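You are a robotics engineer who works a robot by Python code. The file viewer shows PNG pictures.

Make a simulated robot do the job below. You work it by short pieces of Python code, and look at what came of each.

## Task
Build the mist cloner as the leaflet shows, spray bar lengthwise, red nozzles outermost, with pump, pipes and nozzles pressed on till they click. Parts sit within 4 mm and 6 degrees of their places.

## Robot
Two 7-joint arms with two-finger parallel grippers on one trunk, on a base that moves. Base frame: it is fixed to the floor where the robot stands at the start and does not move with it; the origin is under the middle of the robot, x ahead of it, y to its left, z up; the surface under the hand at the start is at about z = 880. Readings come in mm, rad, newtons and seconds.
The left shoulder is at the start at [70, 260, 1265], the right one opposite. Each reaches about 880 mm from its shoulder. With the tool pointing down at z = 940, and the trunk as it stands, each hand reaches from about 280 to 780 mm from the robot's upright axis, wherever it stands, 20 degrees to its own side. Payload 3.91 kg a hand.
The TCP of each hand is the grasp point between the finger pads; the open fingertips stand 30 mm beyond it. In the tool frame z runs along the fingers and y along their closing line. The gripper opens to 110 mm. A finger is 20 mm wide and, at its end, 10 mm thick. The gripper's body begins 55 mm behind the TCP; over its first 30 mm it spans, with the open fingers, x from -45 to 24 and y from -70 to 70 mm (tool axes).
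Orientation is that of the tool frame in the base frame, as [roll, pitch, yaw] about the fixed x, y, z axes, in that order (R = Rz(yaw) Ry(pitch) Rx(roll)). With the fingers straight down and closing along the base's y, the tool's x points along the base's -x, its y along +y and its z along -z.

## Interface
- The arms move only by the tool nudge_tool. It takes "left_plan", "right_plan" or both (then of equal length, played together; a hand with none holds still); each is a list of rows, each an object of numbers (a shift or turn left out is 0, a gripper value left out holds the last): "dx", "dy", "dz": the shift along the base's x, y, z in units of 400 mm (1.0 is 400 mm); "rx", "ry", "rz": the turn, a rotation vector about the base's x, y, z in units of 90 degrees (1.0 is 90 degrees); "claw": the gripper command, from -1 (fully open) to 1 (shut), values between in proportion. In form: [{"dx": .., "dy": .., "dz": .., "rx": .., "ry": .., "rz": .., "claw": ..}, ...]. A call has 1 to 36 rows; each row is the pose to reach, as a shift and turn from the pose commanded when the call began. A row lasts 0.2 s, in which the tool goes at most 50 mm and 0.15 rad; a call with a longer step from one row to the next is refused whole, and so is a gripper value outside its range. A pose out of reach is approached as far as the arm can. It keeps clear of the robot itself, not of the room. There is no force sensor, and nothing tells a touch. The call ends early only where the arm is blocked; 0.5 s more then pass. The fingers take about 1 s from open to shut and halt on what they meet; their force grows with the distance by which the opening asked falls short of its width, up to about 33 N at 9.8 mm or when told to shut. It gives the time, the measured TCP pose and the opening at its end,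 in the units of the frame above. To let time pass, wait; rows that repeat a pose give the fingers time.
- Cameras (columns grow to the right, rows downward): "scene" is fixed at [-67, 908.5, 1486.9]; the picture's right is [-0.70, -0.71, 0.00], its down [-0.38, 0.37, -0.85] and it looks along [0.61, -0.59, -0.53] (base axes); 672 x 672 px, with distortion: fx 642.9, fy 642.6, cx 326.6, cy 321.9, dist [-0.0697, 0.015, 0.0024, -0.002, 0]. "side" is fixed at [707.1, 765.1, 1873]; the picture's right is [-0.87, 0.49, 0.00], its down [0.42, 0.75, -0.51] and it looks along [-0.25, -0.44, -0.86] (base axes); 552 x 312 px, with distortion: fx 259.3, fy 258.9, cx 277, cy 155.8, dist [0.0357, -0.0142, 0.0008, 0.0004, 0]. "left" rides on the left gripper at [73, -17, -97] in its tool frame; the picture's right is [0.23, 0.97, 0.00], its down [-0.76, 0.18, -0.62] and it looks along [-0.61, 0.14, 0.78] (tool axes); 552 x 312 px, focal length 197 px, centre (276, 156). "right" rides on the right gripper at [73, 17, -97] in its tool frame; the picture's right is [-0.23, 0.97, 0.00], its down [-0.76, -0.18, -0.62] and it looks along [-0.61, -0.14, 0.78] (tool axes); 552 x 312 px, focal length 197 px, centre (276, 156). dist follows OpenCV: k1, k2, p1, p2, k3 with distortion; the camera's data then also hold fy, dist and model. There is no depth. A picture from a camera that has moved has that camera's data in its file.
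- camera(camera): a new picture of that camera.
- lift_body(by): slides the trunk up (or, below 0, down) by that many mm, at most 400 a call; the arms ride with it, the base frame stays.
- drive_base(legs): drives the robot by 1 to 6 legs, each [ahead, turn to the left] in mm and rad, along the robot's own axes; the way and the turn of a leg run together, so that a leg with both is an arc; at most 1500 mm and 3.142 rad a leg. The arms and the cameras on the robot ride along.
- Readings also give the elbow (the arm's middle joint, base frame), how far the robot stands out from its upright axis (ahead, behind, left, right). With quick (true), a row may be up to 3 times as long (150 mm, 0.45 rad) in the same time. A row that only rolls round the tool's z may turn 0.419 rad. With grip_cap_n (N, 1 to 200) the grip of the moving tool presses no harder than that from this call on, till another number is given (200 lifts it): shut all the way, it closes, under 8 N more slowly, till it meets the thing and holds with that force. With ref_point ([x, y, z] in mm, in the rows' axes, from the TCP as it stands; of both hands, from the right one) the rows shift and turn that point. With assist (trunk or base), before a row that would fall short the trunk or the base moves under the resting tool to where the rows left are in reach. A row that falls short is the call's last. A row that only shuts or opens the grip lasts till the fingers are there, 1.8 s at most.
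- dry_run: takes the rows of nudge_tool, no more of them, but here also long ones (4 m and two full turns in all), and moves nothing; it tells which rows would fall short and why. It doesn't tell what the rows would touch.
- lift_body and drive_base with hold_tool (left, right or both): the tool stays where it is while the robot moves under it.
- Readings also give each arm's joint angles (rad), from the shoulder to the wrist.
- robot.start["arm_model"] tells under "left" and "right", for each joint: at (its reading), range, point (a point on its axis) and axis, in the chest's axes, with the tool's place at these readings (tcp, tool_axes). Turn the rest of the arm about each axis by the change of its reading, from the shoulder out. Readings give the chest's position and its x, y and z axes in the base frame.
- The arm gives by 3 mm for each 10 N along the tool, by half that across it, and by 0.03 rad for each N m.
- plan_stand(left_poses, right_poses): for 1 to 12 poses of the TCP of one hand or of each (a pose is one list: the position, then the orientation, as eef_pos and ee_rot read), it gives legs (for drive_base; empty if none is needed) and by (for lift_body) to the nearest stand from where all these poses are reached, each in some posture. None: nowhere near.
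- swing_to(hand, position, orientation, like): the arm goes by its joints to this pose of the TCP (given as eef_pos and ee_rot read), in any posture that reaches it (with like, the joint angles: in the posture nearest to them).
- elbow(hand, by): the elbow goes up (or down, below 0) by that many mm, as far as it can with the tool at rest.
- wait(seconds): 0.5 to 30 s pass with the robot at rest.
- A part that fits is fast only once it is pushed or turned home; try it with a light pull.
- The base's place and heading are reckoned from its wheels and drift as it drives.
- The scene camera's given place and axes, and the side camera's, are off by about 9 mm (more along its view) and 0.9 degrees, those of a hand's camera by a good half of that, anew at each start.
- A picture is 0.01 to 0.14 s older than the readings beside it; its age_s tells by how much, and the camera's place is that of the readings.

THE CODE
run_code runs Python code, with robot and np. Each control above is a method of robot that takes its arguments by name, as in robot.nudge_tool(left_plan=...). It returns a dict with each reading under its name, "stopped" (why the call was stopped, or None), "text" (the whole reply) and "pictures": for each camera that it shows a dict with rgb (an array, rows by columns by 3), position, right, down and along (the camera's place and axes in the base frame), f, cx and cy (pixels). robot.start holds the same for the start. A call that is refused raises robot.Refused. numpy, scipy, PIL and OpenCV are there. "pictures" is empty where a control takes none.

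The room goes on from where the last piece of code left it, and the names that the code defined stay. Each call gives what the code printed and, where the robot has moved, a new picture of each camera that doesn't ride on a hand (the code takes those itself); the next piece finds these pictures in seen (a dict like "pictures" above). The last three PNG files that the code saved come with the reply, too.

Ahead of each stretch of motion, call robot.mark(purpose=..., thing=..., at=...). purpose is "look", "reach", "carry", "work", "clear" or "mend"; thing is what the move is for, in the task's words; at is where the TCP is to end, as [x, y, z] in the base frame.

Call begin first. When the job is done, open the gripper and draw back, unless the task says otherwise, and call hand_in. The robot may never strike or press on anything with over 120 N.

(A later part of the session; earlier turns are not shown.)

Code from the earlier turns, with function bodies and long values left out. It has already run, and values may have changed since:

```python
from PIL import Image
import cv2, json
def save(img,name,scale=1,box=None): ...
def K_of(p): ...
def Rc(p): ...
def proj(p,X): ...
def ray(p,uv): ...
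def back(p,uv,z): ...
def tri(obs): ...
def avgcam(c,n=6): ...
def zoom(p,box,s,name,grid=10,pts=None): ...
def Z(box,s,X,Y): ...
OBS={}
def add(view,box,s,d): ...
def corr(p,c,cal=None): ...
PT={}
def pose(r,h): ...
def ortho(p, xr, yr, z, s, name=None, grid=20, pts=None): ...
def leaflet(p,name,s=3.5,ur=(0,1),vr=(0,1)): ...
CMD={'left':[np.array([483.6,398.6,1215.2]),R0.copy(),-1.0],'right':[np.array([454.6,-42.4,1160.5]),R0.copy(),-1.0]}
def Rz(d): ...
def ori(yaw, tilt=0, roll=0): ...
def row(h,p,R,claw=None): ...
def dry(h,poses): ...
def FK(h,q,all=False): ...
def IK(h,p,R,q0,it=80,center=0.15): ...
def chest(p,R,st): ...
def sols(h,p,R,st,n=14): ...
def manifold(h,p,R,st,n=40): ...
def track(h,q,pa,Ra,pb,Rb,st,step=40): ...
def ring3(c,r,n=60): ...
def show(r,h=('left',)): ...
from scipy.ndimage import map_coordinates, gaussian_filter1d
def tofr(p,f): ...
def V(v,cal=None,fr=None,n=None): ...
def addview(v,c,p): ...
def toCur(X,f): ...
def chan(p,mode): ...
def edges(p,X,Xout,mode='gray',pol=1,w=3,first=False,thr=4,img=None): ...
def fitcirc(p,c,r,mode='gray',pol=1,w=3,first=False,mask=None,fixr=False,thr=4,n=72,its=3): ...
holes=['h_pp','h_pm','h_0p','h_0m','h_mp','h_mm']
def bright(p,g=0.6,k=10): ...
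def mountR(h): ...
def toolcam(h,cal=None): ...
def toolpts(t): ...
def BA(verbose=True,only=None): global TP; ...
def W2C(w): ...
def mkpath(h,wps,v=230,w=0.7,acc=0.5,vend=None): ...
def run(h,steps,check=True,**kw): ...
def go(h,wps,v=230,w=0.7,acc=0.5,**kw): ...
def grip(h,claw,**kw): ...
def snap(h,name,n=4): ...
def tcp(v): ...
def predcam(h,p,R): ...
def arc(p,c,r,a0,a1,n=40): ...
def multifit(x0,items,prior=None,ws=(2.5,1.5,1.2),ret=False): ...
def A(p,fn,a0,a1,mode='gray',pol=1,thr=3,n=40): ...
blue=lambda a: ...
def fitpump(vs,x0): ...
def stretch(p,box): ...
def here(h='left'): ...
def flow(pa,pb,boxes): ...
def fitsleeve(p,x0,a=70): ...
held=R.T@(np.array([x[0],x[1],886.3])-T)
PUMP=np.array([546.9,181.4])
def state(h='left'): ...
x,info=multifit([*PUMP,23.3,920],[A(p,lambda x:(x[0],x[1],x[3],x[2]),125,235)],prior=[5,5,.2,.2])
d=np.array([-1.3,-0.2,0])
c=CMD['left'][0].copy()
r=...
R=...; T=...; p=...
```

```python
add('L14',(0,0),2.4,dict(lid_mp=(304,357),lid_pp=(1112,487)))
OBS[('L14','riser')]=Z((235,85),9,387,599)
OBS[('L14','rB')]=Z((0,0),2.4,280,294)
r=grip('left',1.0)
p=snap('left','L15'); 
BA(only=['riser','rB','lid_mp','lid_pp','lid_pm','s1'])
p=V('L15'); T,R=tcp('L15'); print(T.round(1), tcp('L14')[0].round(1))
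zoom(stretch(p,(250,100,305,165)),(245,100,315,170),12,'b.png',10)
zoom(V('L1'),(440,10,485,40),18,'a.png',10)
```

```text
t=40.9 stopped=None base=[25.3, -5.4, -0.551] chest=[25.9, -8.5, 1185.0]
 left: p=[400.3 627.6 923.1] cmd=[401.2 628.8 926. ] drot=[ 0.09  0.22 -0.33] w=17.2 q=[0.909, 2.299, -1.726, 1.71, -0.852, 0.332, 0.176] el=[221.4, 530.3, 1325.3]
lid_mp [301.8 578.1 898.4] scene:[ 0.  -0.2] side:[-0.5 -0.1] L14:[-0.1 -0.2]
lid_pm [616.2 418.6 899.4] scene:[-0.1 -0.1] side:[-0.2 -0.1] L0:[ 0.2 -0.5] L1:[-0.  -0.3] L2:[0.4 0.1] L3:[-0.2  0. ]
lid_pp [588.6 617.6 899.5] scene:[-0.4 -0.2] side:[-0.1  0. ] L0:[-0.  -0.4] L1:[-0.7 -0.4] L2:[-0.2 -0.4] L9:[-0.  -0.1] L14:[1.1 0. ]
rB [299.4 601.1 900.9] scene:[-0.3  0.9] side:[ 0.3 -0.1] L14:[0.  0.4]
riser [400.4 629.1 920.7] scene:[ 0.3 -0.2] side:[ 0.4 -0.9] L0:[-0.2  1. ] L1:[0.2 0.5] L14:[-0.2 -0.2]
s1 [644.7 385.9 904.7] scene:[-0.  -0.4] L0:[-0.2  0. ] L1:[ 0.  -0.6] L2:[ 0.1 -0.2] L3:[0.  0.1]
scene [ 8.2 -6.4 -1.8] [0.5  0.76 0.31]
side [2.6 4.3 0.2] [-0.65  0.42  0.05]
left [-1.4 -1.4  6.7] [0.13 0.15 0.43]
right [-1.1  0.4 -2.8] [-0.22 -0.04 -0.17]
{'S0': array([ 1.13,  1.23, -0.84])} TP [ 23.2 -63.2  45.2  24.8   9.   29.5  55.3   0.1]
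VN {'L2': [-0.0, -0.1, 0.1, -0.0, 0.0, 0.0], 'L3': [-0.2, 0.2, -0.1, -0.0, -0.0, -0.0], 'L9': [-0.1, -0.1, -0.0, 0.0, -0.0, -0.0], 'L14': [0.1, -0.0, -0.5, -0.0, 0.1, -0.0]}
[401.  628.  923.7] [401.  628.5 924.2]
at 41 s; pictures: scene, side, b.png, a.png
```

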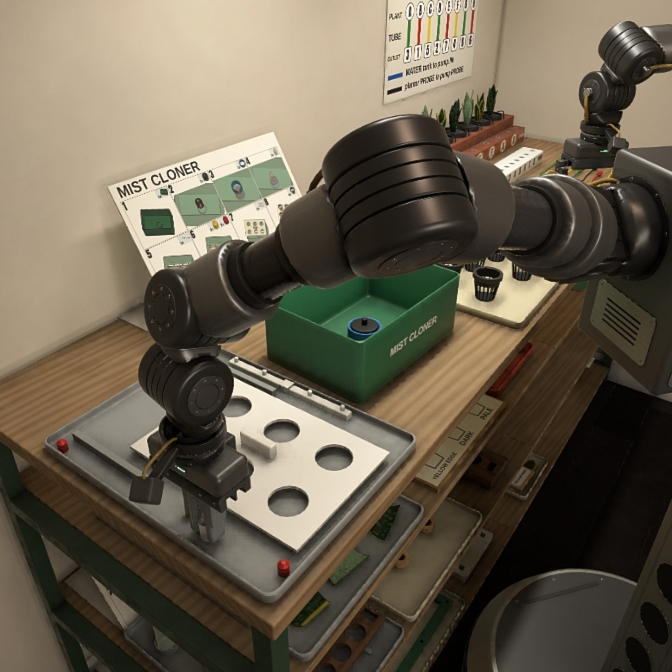

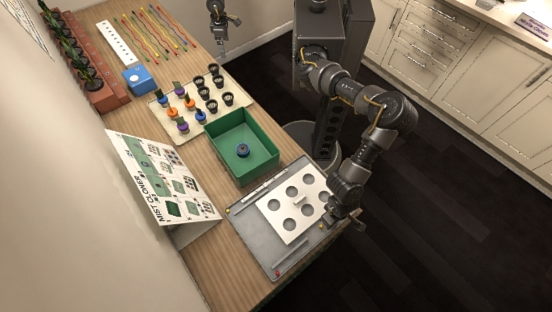

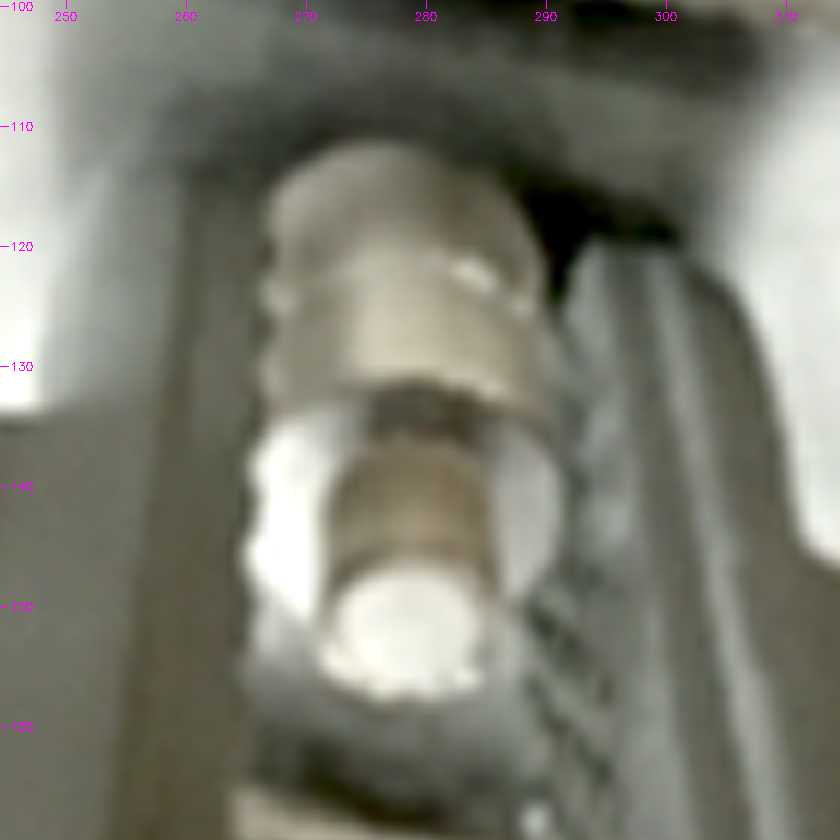

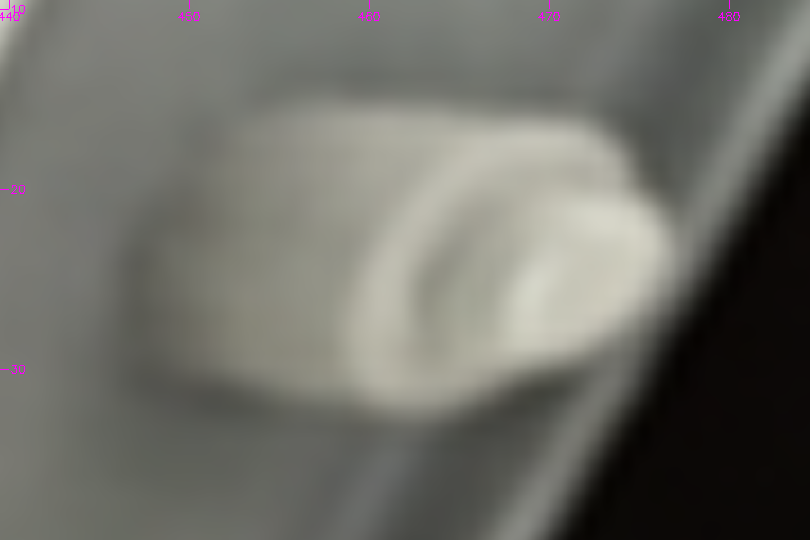

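```python
p=V('L15'); T,R=tcp('L15'); T=0.5*(T+tcp('L14')[0]); pc=predcam('left',T,R); pc['rgb']=p['rgb']
x,info=multifit([400.8,628.6,8.7,885.6],[A(pc,lambda x:(x[0],x[1],x[3],x[2]),-60,60,'gray',-1,1)],prior=[3,3,.15,.01],ws=(1.5,1,1)); print(x.round(2),info)
hb=R.T@(np.array([x[0],x[1],x[3]])-T); print('bottom',hb.round(2))
top=back(pc,Z((245,100),12,402,628),920.7); ht=R.T@(top-T); print('top',ht.round(2))
sh=back(pc,Z((245,100),12,405,515),910.7); print('shoulder',(R.T@(sh-T)).round(2))
held=np.array([0.5*(hb[0]+ht[0]),0.5*(hb[1]+ht[1]),hb[2]])
robot.mark(purpose='carry',thing='riser pipe',at=[547,181,958])
c=CMD['left'][0]; Rt=ori(-85.5); tg=np.r_[PUMP,950]-Rt@held
r=go('left',[([c[0],c[1],1030],None,None,60),([530,430,1065],None,None,150),([tg[0],tg[1],1065],Rt,None,50),(tg+[0,0,20],None,None,10,150),(tg,None,None,0,60)])
if r:
    p=snap('left','L16'); T,R=tcp('L16'); print('riser bottom',(T+R@held).round(1))
    zoom(bright(p,0.8,3.3),(230,65,330,170),9,'a.png',10,pts=proj(p,np.r_[ring3((*PUMP,919.5),23.2),ring3((*PUMP,931),4,16),ring3(T+R@held,8.7,24)]))
```

```text
[400.39 628.91   8.74 885.6 ] [(40, -0.01)]
bottom [ 0.64 -0.29 38.36]
top [0.22 0.06 3.25]
shoulder [ 0.23  0.37 13.25]
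t=45.0 stopped=None base=[25.4, -5.4, -0.551] chest=[25.8, -8.5, 1185.0]
 left: p=[545.5 180.  988.5] cmd=[547.  181.  988.4] drot=[ 0.05  0.1  -0.02] w=17.2 q=[-0.414, 2.255, 0.124, 2.365, -0.873, 0.187, 1.682] el=[479.0, 359.9, 1393.1]
riser bottom [545.7 180.3 950.6]
at 45 s; pictures: scene, side, a.png
```

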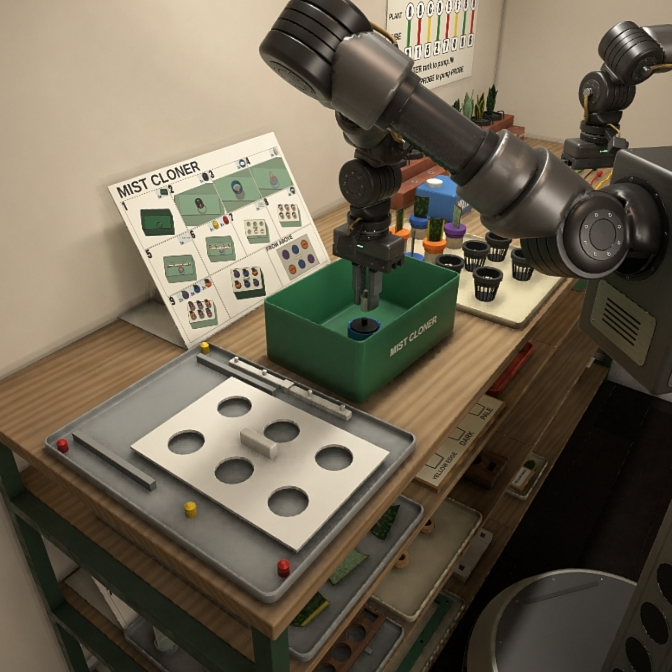

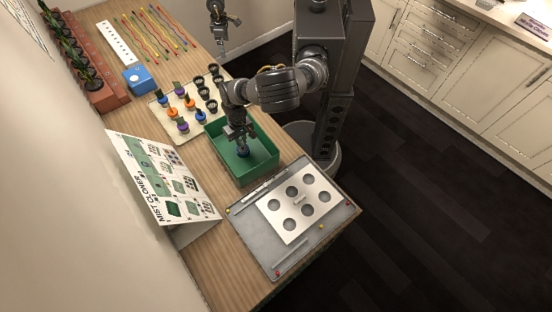

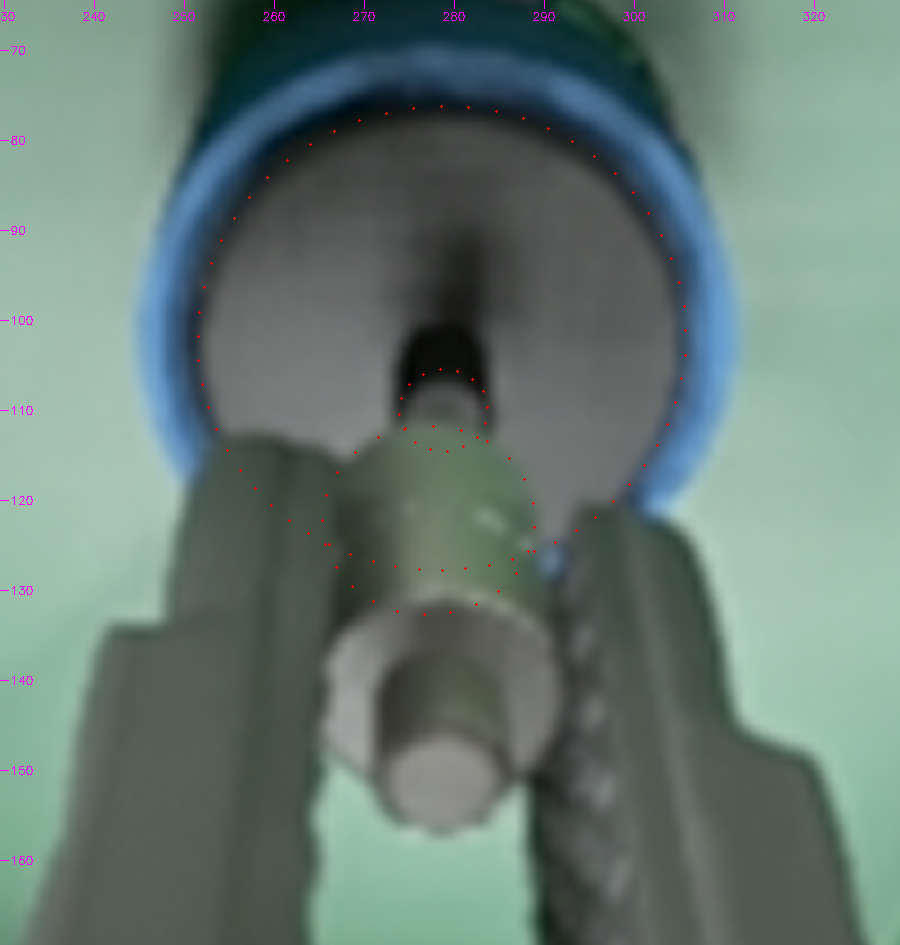

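```python
lum=lambda a:a[...,0]   # red channel: grey pump top against dark gap and blue sleeve
def fitdisc(p,c0,z=920.0,a=105):
    return multifit([*c0,22.6,z],[A(p,lambda x:(x[0],x[1],x[3],x[2]),-a,a,lum,-1,2,60)],prior=[5,5,3,.001],ws=(2,1.5,1))
for v in['L11','L12','L13','L16']:
    p=V(v)
    o=multifit([*PUMP,3.8,931],[A(p,lambda x:(x[0],x[1],x[3],x[2]),-180 if v!='L16' else -60,180 if v!='L16' else 60,lum,-1,2)],prior=[5,5,.5,.001],ws=(2,1.5,1))
    print(v,'spigot',o[0].round(2),o[1], 'disc',fitdisc(p,PUMP)[0].round(2) if v in('L13','L16') else '')
p=V('L16'); T,R=tcp('L16'); x,_=fitdisc(p,PUMP); cur=T+R@held; print(x,cur)
d=np.r_[x[:2]-cur[:2],933.5-cur[2]]; d[0]-=1.0; print(d.round(1))
r=go('left',[(CMD['left'][0]+d,None,None)],v=40)
p=snap('left','L17'); T,R=tcp('L17'); x,info=fitdisc(p,PUMP); cur=T+R@held; print('disc',x.round(2),info,'riser',cur.round(2))
zoom(bright(p,0.8,3.3),(230,65,330,170),9,'a.png',10,pts=proj(p,np.r_[ring3((x[0],x[1],x[3]),x[2]),ring3((x[0],x[1],920),4.4,16)]))
```

```text
L11 spigot [546.75 181.06   3.72 931.  ] [(40, 0.0)] disc 
L12 spigot [547.27 180.94   3.72 931.  ] [(40, -0.01)] disc 
L13 spigot [548.06 181.92   3.54 931.  ] [(40, 0.01)] disc [547.87 182.57  22.21 920.  ]
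L16 spigot [547.12 180.56   3.57 931.  ] [(40, 0.0)] disc [546.65 181.27  22.35 920.  ]
[546.65076727 181.27394607  22.35337177 920.        ] [545.67444164 180.25394731 950.56078456]
[ -0.    1.  -17.1]
t=46.3 stopped=None base=[25.3, -5.4, -0.551] chest=[25.9, -8.6, 1185.0]
 left: p=[547.2 180.9 970. ] cmd=[547.  182.  971.3] drot=[ 0.1   0.21 -0.02] w=17.2 q=[-0.476, 2.243, 0.127, 2.358, -0.855, 0.134, 1.676] el=[490.8, 357.2, 1381.8]
disc [546.91 182.27  22.22 920.  ] [(59, -0.03)] riser [546.91 181.02 932.24]
at 46 s; pictures: scene, side, a.png
```

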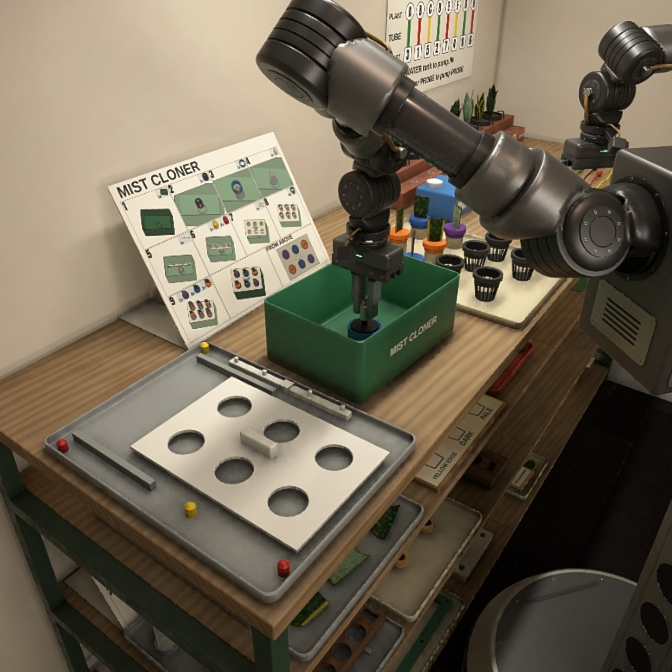

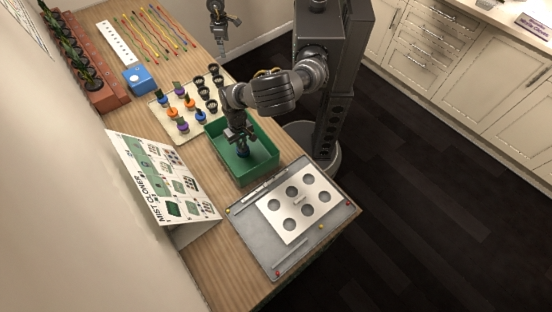

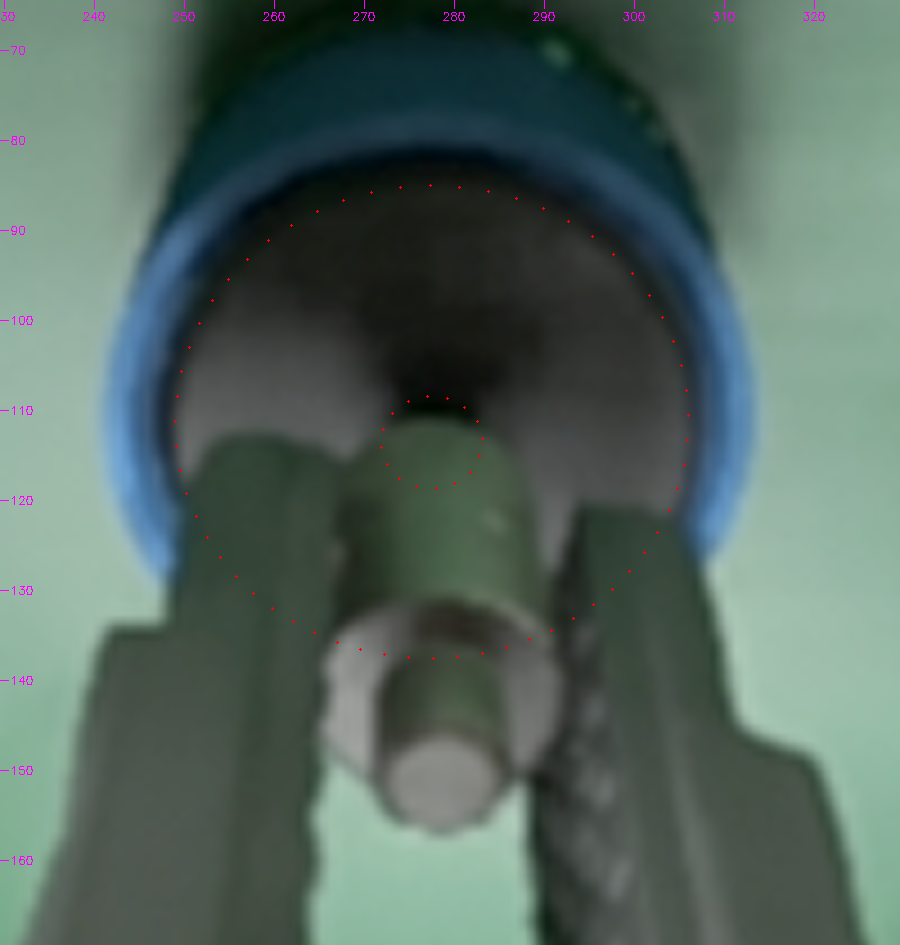

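```python
robot.mark(purpose='work',thing='riser pipe',at=[547,181,958])
c=CMD['left'][0].copy()
r=go('left',[(c+[0.0,0.4,-7],None,None)],v=20); cur=state(); print(cur.round(1))
if cur[2]<927.5:
    c=CMD['left'][0].copy()
    r=go('left',[([c[0],c[1],920+held[2]-5.5],None,None)],v=20); print(state().round(1))
p=snap('left','L18'); T,R=tcp('L18'); x,info=fitdisc(p,PUMP); print('disc',x.round(2),info,'riser',(T+R@held).round(2))
print(flow(V('L17'),p,[(268,140,290,160)]))
zoom(bright(p,0.8,3.3),(230,65,330,170),9,'a.png',10)
```

```text
t=47.5 stopped=None base=[25.4, -5.4, -0.551] chest=[26.1, -8.9, 1185.0]
 left: p=[545.8 181.9 963.8] cmd=[547.  182.4 964.3] drot=[-0.06  0.03 -0.02] w=17.2 q=[-0.492, 2.232, 0.124, 2.358, -0.85, 0.112, 1.67] el=[494.5, 357.6, 1379.4]
[546.6 182.7 925.5]
t=48.8 stopped=None base=[25.3, -5.4, -0.551] chest=[24.4, -7.1, 1185.4]
 left: p=[547.2 181.9 959. ] cmd=[547.  182.4 952.9] drot=[ 0.02 -0.26  0.04] w=16.8 q=[-0.517, 2.232, 0.129, 2.354, -0.843, 0.091, 1.67] el=[497.1, 354.7, 1373.4]
[547.2 181.7 920.8]
disc [546.73 182.86  22.17 920.  ] [(49, 0.02)] riser [547.16 181.86 920.71]
[(-0.22, 0.13, 0.991)]
at 49 s; pictures: scene, side, a.png
```

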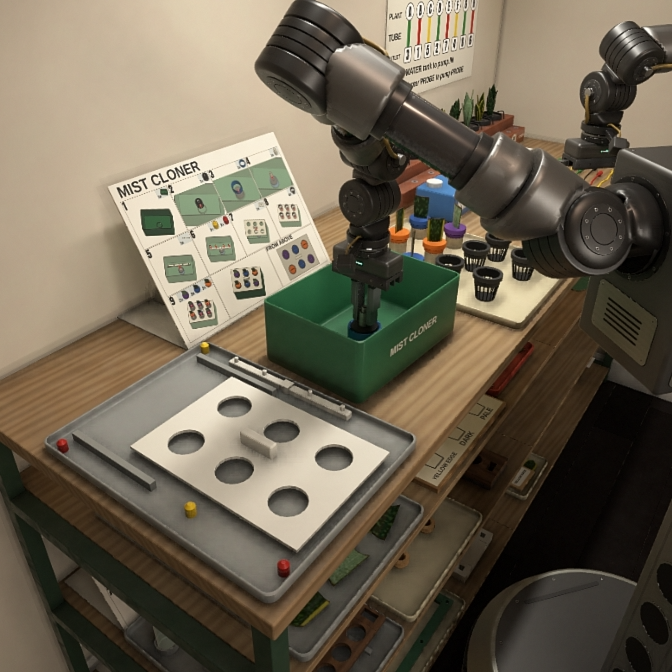

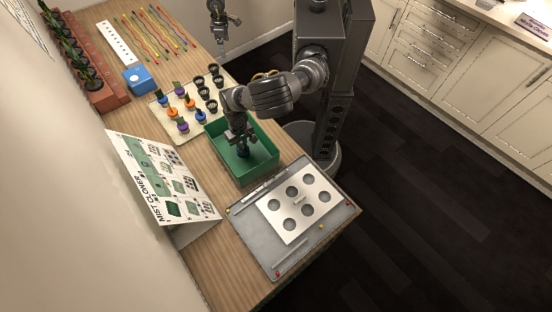

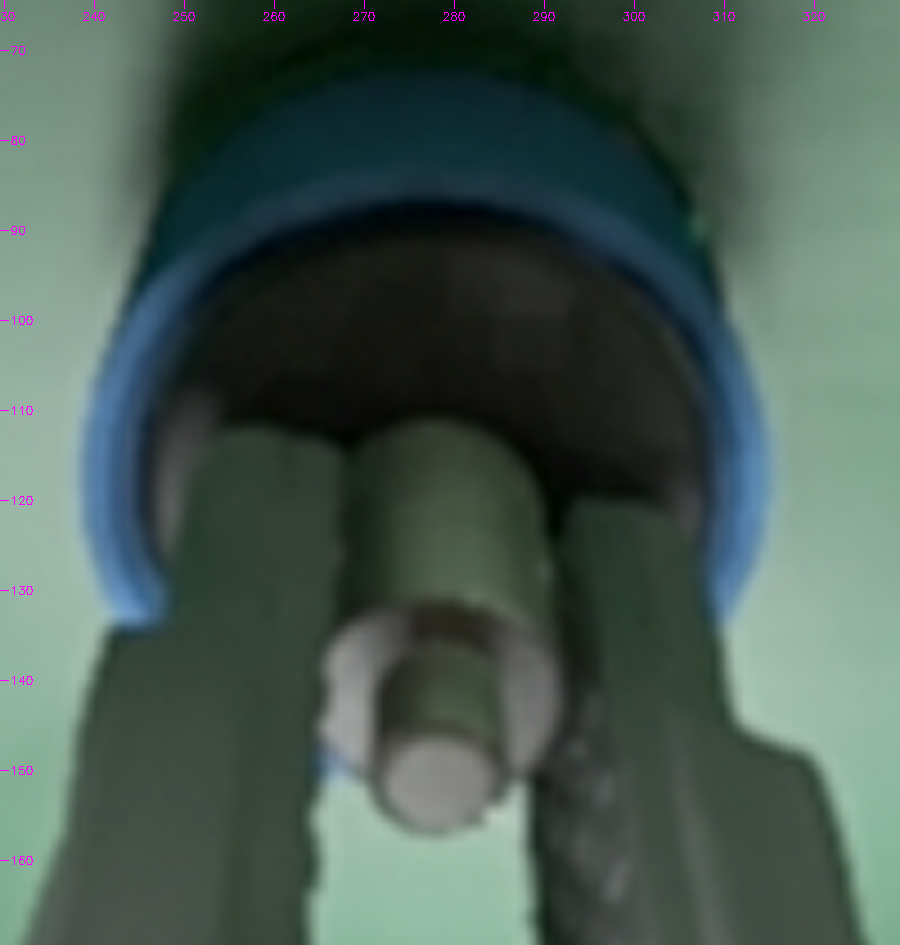

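```python
c=CMD['left'][0].copy()
r=go('left',[([c[0],c[1],961.8],None,None)],v=25); p=snap('left','L19'); print(tcp('L19')[0].round(1),tcp('L18')[0].round(1))
print(flow(V('L18'),p,[(268,140,290,160),(236,70,320,108),(440,60,552,180),(20,20,110,150)]))
```

```text
t=49.8 stopped=None base=[25.4, -5.4, -0.551] chest=[25.6, -7.6, 1185.3]
 left: p=[547.4 182.  959. ] cmd=[547.  182.4 961.8] drot=[-0.01  0.09  0.04] w=16.8 q=[-0.508, 2.231, 0.126, 2.36, -0.845, 0.096, 1.67] el=[497.9, 356.7, 1374.1]
[547.6 181.6 959.2] [547.2 181.4 959.1]
[(-0.02, 0.04, 0.999), (0.2, -0.08, 0.999), (0.88, 0.43, 0.999), (-0.36, -1.43, 0.99)]
at 50 s; pictures: scene, side
```

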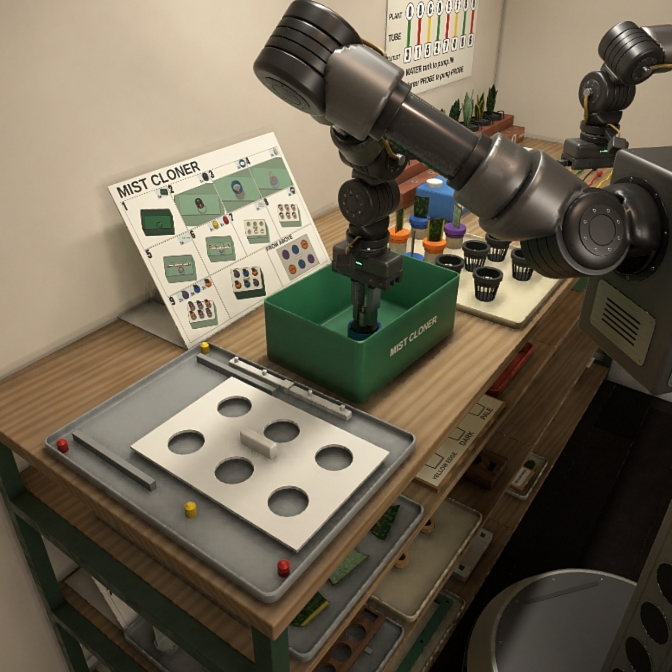

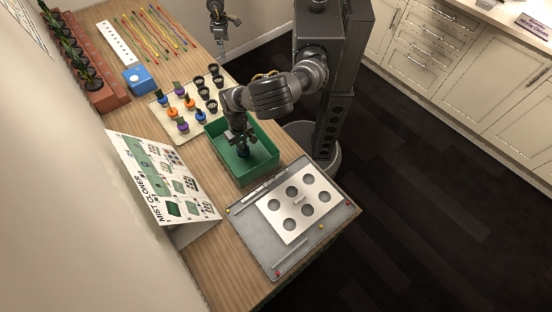

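```python
hs=np.array([PT[k] for k in holes]); d=(PT['h_pp']+PT['h_pm']-PT['h_mp']-PT['h_mm']); TY=np.degrees(np.arctan2(d[1],d[0])); print('lid yaw',TY)
d=PT['s1']-PT['s4']; print('bar yaw',np.degrees(np.arctan2(d[1],d[0])),[PT[k].round(1) for k in('s1','s2','s3','s4')])
BARC=np.mean([PT[k] for k in('s1','s2','s3','s4')],0); print(BARC)
def tomo(vs,o,yaw,ur,vr,zr,s,name,cols=None):
    Q=Rz(yaw); vv,zz=np.meshgrid(np.arange(vr[1],vr[0],-1/s),np.arange(zr[1],zr[0],-1/s)); out=np.zeros((*vv.shape,3))
    cols=cols or [(1,0,0),(0,1,0),(0,.4,1),(1,1,0),(1,0,1),(0,1,1)]
    for v,col in zip(vs,cols):
        p=V(v); I=np.log(chan(p,'gray')+10); acc=0
        for u in np.linspace(*ur,12):
            X=np.c_[np.full(vv.size,u),vv.ravel(),zz.ravel()]@Q.T+[o[0],o[1],0]; uv=proj(p,X)
            acc=acc+map_coordinates(I,[uv[:,1],uv[:,0]],order=3,mode='nearest')
        acc=acc.reshape(vv.shape)/12; gy,gx=np.gradient(acc); g=np.hypot(gx,gy); g/=g.max()
        # ridge of the gradient
        gs=cv2.GaussianBlur(g,(0,0),1.0); rid=(gs>=np.roll(gs,1,1))&(gs>np.roll(gs,-1,1))
        out+=(rid*np.clip(g*2.5,0,1))[...,None]*np.array(col)*255
    o_=np.ascontiguousarray(np.clip(out,0,255).astype(np.uint8))
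    for v in range(int(np.ceil(vr[0]/5)*5),int(vr[1]),5): c=int((vr[1]-v)*s); cv2.line(o_,(c,0),(c,10),(255,255,255),1); cv2.putText(o_,str(v),(c-8,24),0,0.4,(255,255,255),1)
    for z in range(int(np.ceil(zr[0]/5)*5),int(zr[1]),5): c=int((zr[1]-z)*s); cv2.line(o_,(0,c),(10,c),(255,255,255),1); cv2.putText(o_,str(z),(12,c+4),0,0.4,(255,255,255),1)
    Image.fromarray(o_).save(name)
TY=7.7
tomo(['L1','L2','L3','scene','L0'],BARC,TY,(65,92),(-25,40),(878,912),18,'a.png')
tomo(['L1','L2','L3','scene','L9'],BARC,TY,(122,140),(-25,40),(878,912),18,'b.png')
zoom(V('L1'),(245,0,295,175),7,'c.png',10)
```

```text
lid yaw 7.560381978545394
bar yaw 8.07075776468661 [array([644.7, 385.9, 904.7]), array([586.3, 377. , 903.6]), array([496.7, 364.4, 904.4]), array([437.4, 356.5, 904.7])]
[541.25959674 370.93388428 904.34117344]
at 50 s; pictures: a.png, b.png, c.png
```

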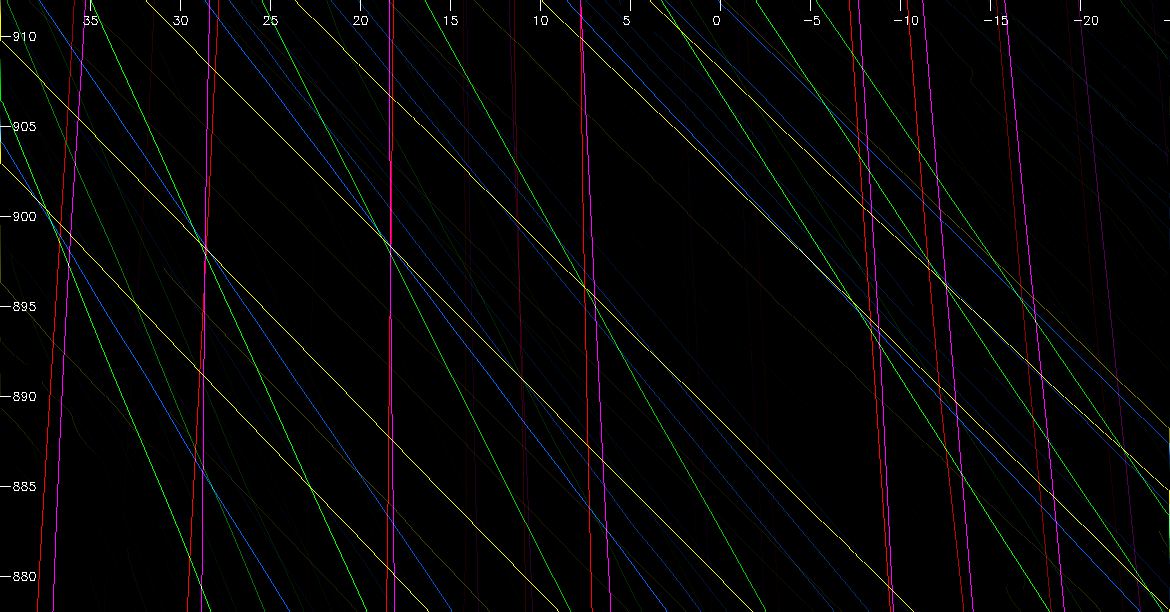

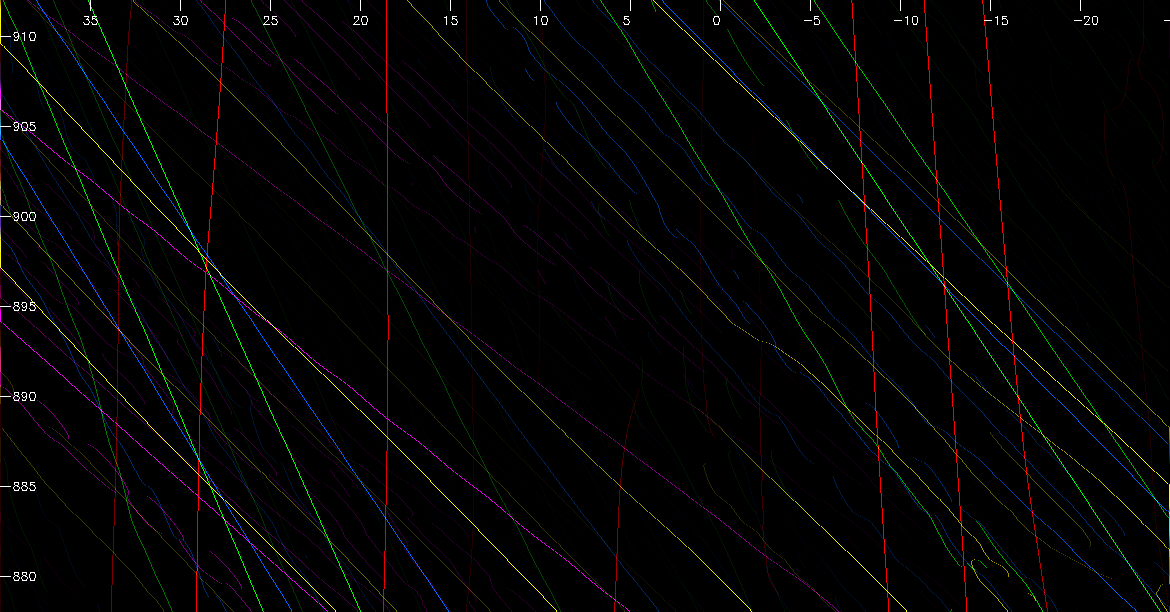

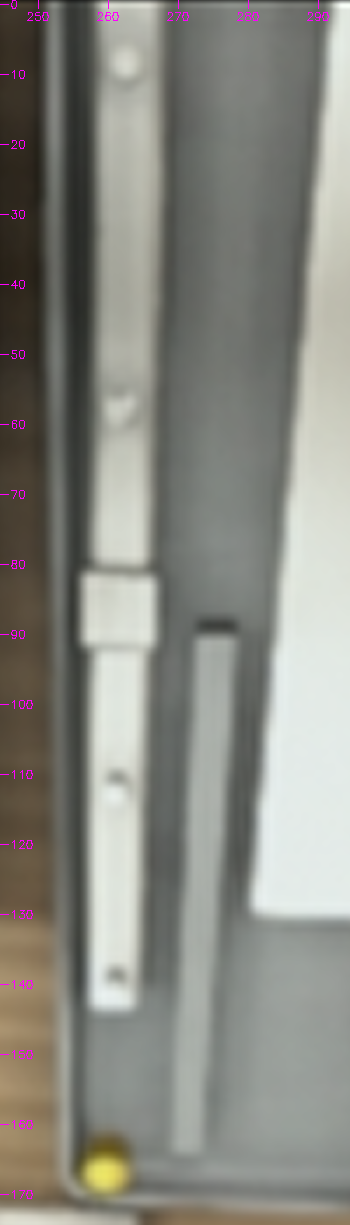

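```python
yel=lambda a:(a[...,0]+a[...,1])/2-a[...,2]
red=lambda a:a[...,0]-(a[...,1]+a[...,2])/2
def overlay(v,c,prof,s=14,hw=22,name=None,st=False):
    p=V(v) if isinstance(v,str) else v; u=proj(p,[c[0],c[1],np.mean([z for r,z in prof])])[0]; box=(int(u[0])-hw,int(u[1])-hw,int(u[0])+hw,int(u[1])+hw)
    return zoom(stretch(p,box) if st else p,box,s,name,10,pts=proj(p,np.concatenate([ring3((c[0],c[1],z),r,28) for r,z in prof])))
prof=[(7.3,885.4),(7.3,898.5),(3,901.8)]
Image.fromarray(np.vstack([np.hstack([overlay(v,PT[k],prof,9,24) for v,k in rw]) for rw in [[('L14','rB'),('scene','rB'),('L9','rA')],[('L3','yA'),('L9','yA'),('L1','yA')]]])).save('a.png')
TY=7.6
tomo(['L1','L2','L3','scene','L9','L0'],PT['yA'],TY-90,(-130,-60),(-20,30),(878,912),18,'b.png')
tomo(['L1','L14','L9','scene','side','L0'],PT['rA'],TY,(-70,-20),(-30,30),(878,912),18,'c.png')
print({k:(Rz(-TY)@(PT[k]-BARC)).round(1) for k in('yA','yB','rA','rB','lid_mp')})
```

```text
{'yA': array([178.6,  -1. ,  -3.2]), 'yB': array([-64.7, 262.1,  -1.8]), 'rA': array([161.7, 288.1,  -5.2]), 'rB': array([-209.3,  260.1,   -3.4]), 'lid_mp': array([-209.9,  237. ,   -6. ])}
at 50 s; pictures: a.png, b.png, c.png
```

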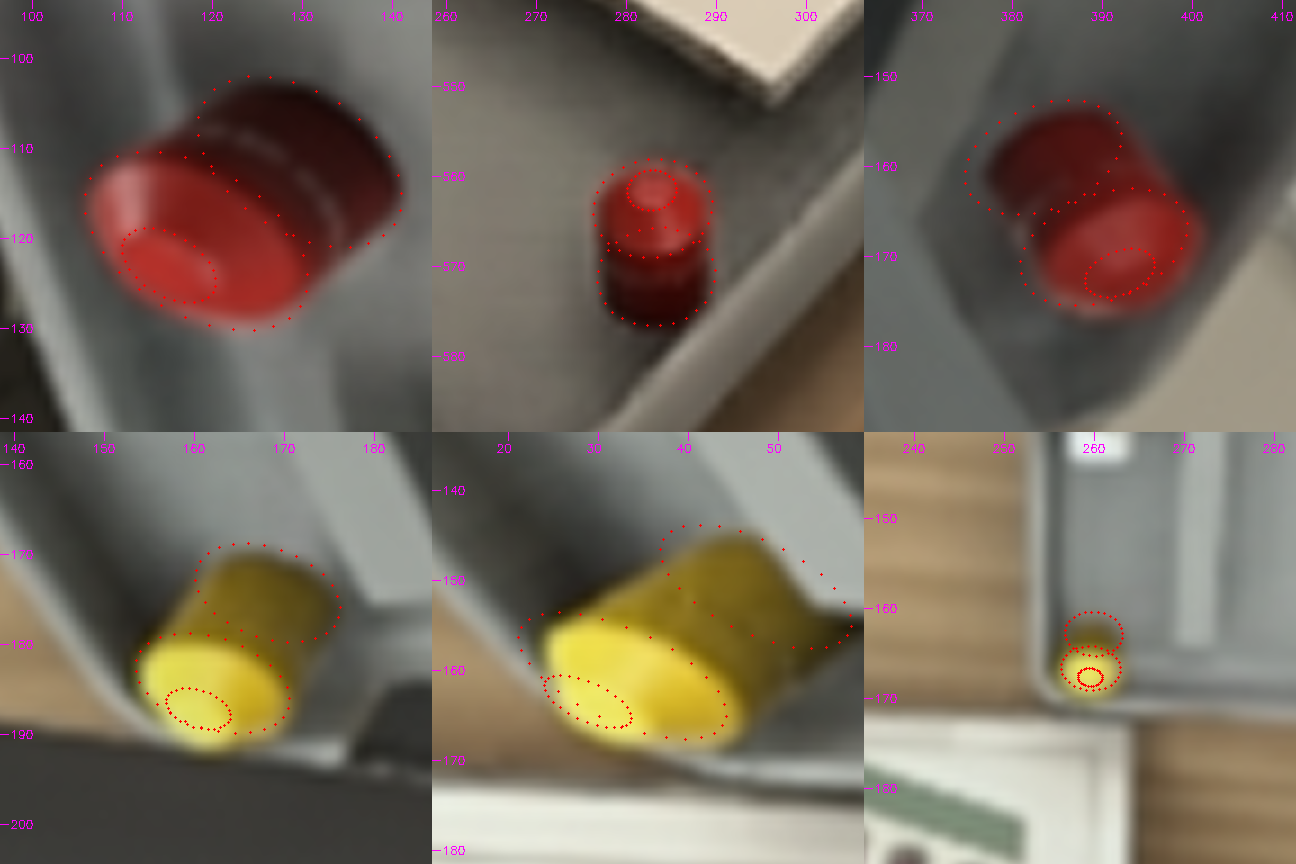

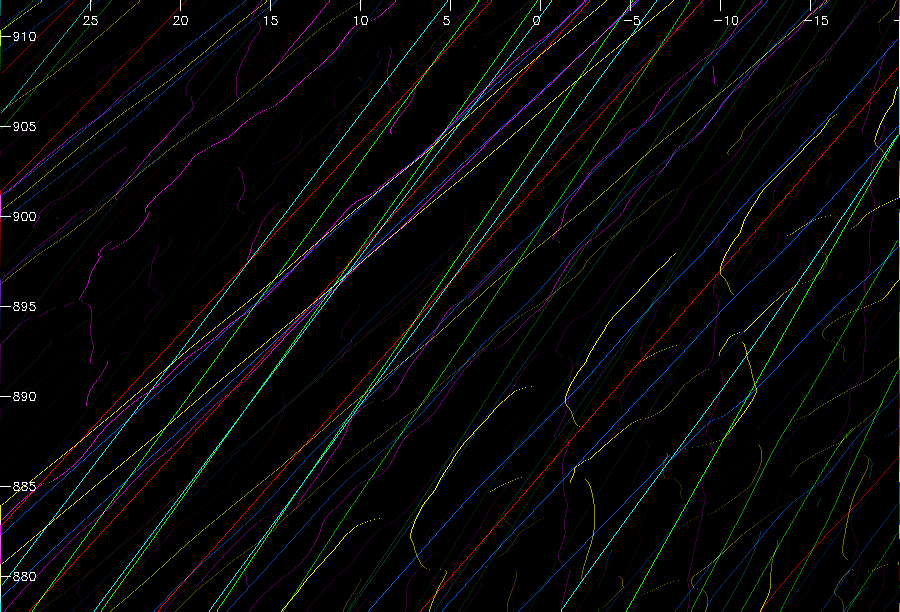

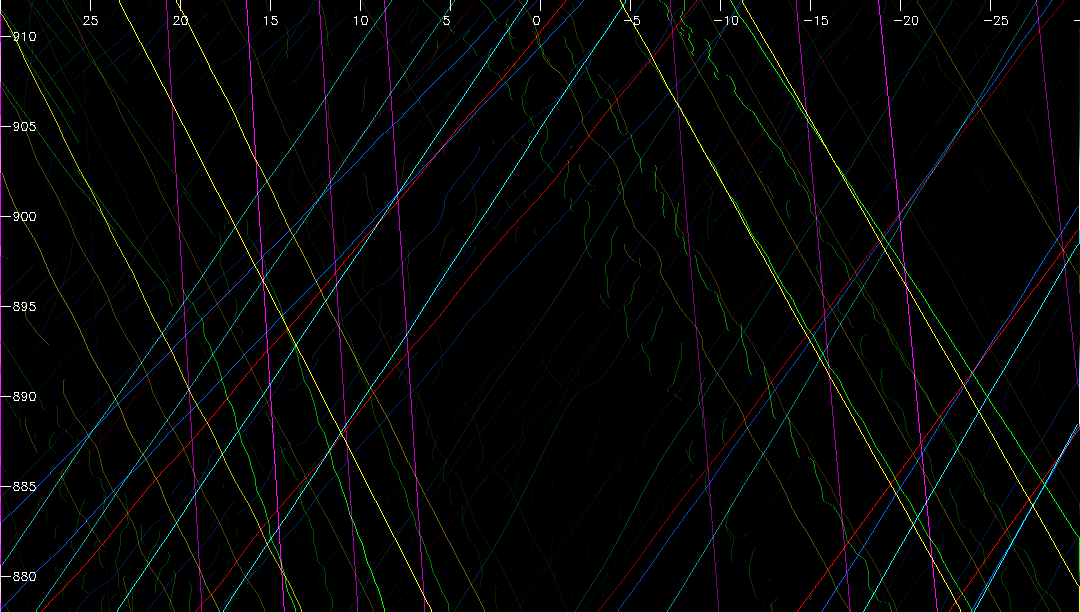

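```python
d=(PT['t_pp']-PT['t_pm'])+(PT['t_mp']-PT['t_mm']); TUY=np.degrees(np.arctan2(d[1],d[0]))-90; print(TUY,np.mean([PT[k] for k in('t_pp','t_pm','t_mp','t_mm')],0))
TC=np.array([547.1,181.6,0])
tomo(['L1','R0','scene','side','L0'],TC,TUY,(20,80),(125,160),(982,1004),18,'a.png')
tomo(['L1','R0','scene','side','L0'],TC,TUY+180,(-80,-20),(125,160),(982,1004),18,'a2.png')
tomo(['L4','R0','scene','side','L1','L16'],TC,TUY-90,(0,70),(80,115),(982,1004),18,'b.png')
tomo(['L4','R0','scene','side','L16'],TC,TUY+90,(-40,20),(80,115),(982,1004),18,'b2.png')
Image.fromarray(np.vstack([np.hstack([np.array(Image.open(n)) for n in rw]) for rw in[('a.png','a2.png'),('b.png','b2.png')]])).save('c.png')
import os
for n in('a.png','a2.png','b.png','b2.png'): os.remove(n)
```

```text
4.2892614531527045 [547.64384633 182.83075227 993.8142943 ]
at 50 s; pictures: c.png
```

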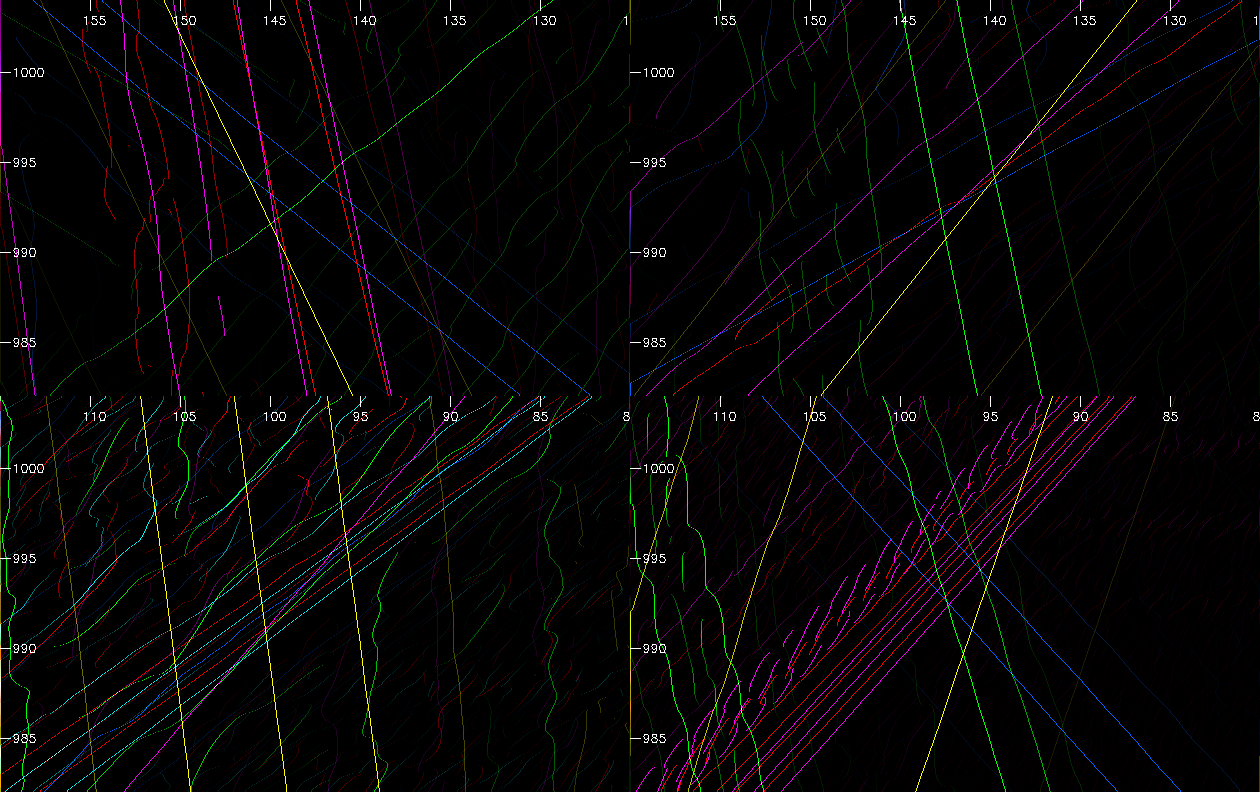

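```python
robot.mark(purpose='clear',thing='riser pipe',at=[547,182,1045])
c=CMD['left'][0].copy()
r=run('left',[(c,CMD['left'][1],W2C(40))]*3,check=False)
p=snap('left','L20')
Rb=ori(8.0-90,12); tip=np.array([BARC[0],BARC[1]-0.2,901.0]); tg=tip-Rb@[0,0,30]; print(tg)
robot.mark(purpose='reach',thing='spray bar',at=tg.round().tolist())
r=go('left',[([c[0],c[1],1052],None,W2C(60),40),([tg[0],tg[1]+8,1052],Rb,-1.0,50),(tg+[0,0,30],None,None,10,150),(tg,None,None,0,60)])
if r:
    p=snap('left','L21'); save(p['rgb'],'a.png',2.4); T,R=tcp('L21'); print('tip',(T+R@[0,0,30]).round(1))
zoom(bright(V('L20'),0.8,3.3),(230,65,330,170),9,'b.png',10)
```

```text
t=51.0 stopped=None base=[25.3, -5.4, -0.551] chest=[25.0, -7.3, 1186.1]
 left: p=[546.7 182.4 962. ] cmd=[547.  182.4 961.8] drot=[-0.01  0.09  0.04] w=39.8 q=[-0.501, 2.232, 0.126, 2.356, -0.846, 0.106, 1.669] el=[496.9, 357.8, 1376.6]
[540.3915253  376.91053353 930.34442802]
t=54.1 stopped=None base=[25.3, -5.3, -0.551] chest=[25.1, -7.2, 1185.7]
 left: p=[540.1 377.9 928.5] cmd=[540.4 376.9 930.3] drot=[-0.    0.2  -0.12] w=109.6 q=[0.611, 2.032, -1.115, 2.08, -0.841, 0.253, 0.901] el=[347.7, 513.3, 1311.1]
tip [541.6 371.7 899.8]
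at 54 s; pictures: scene, side, a.png, b.png
```

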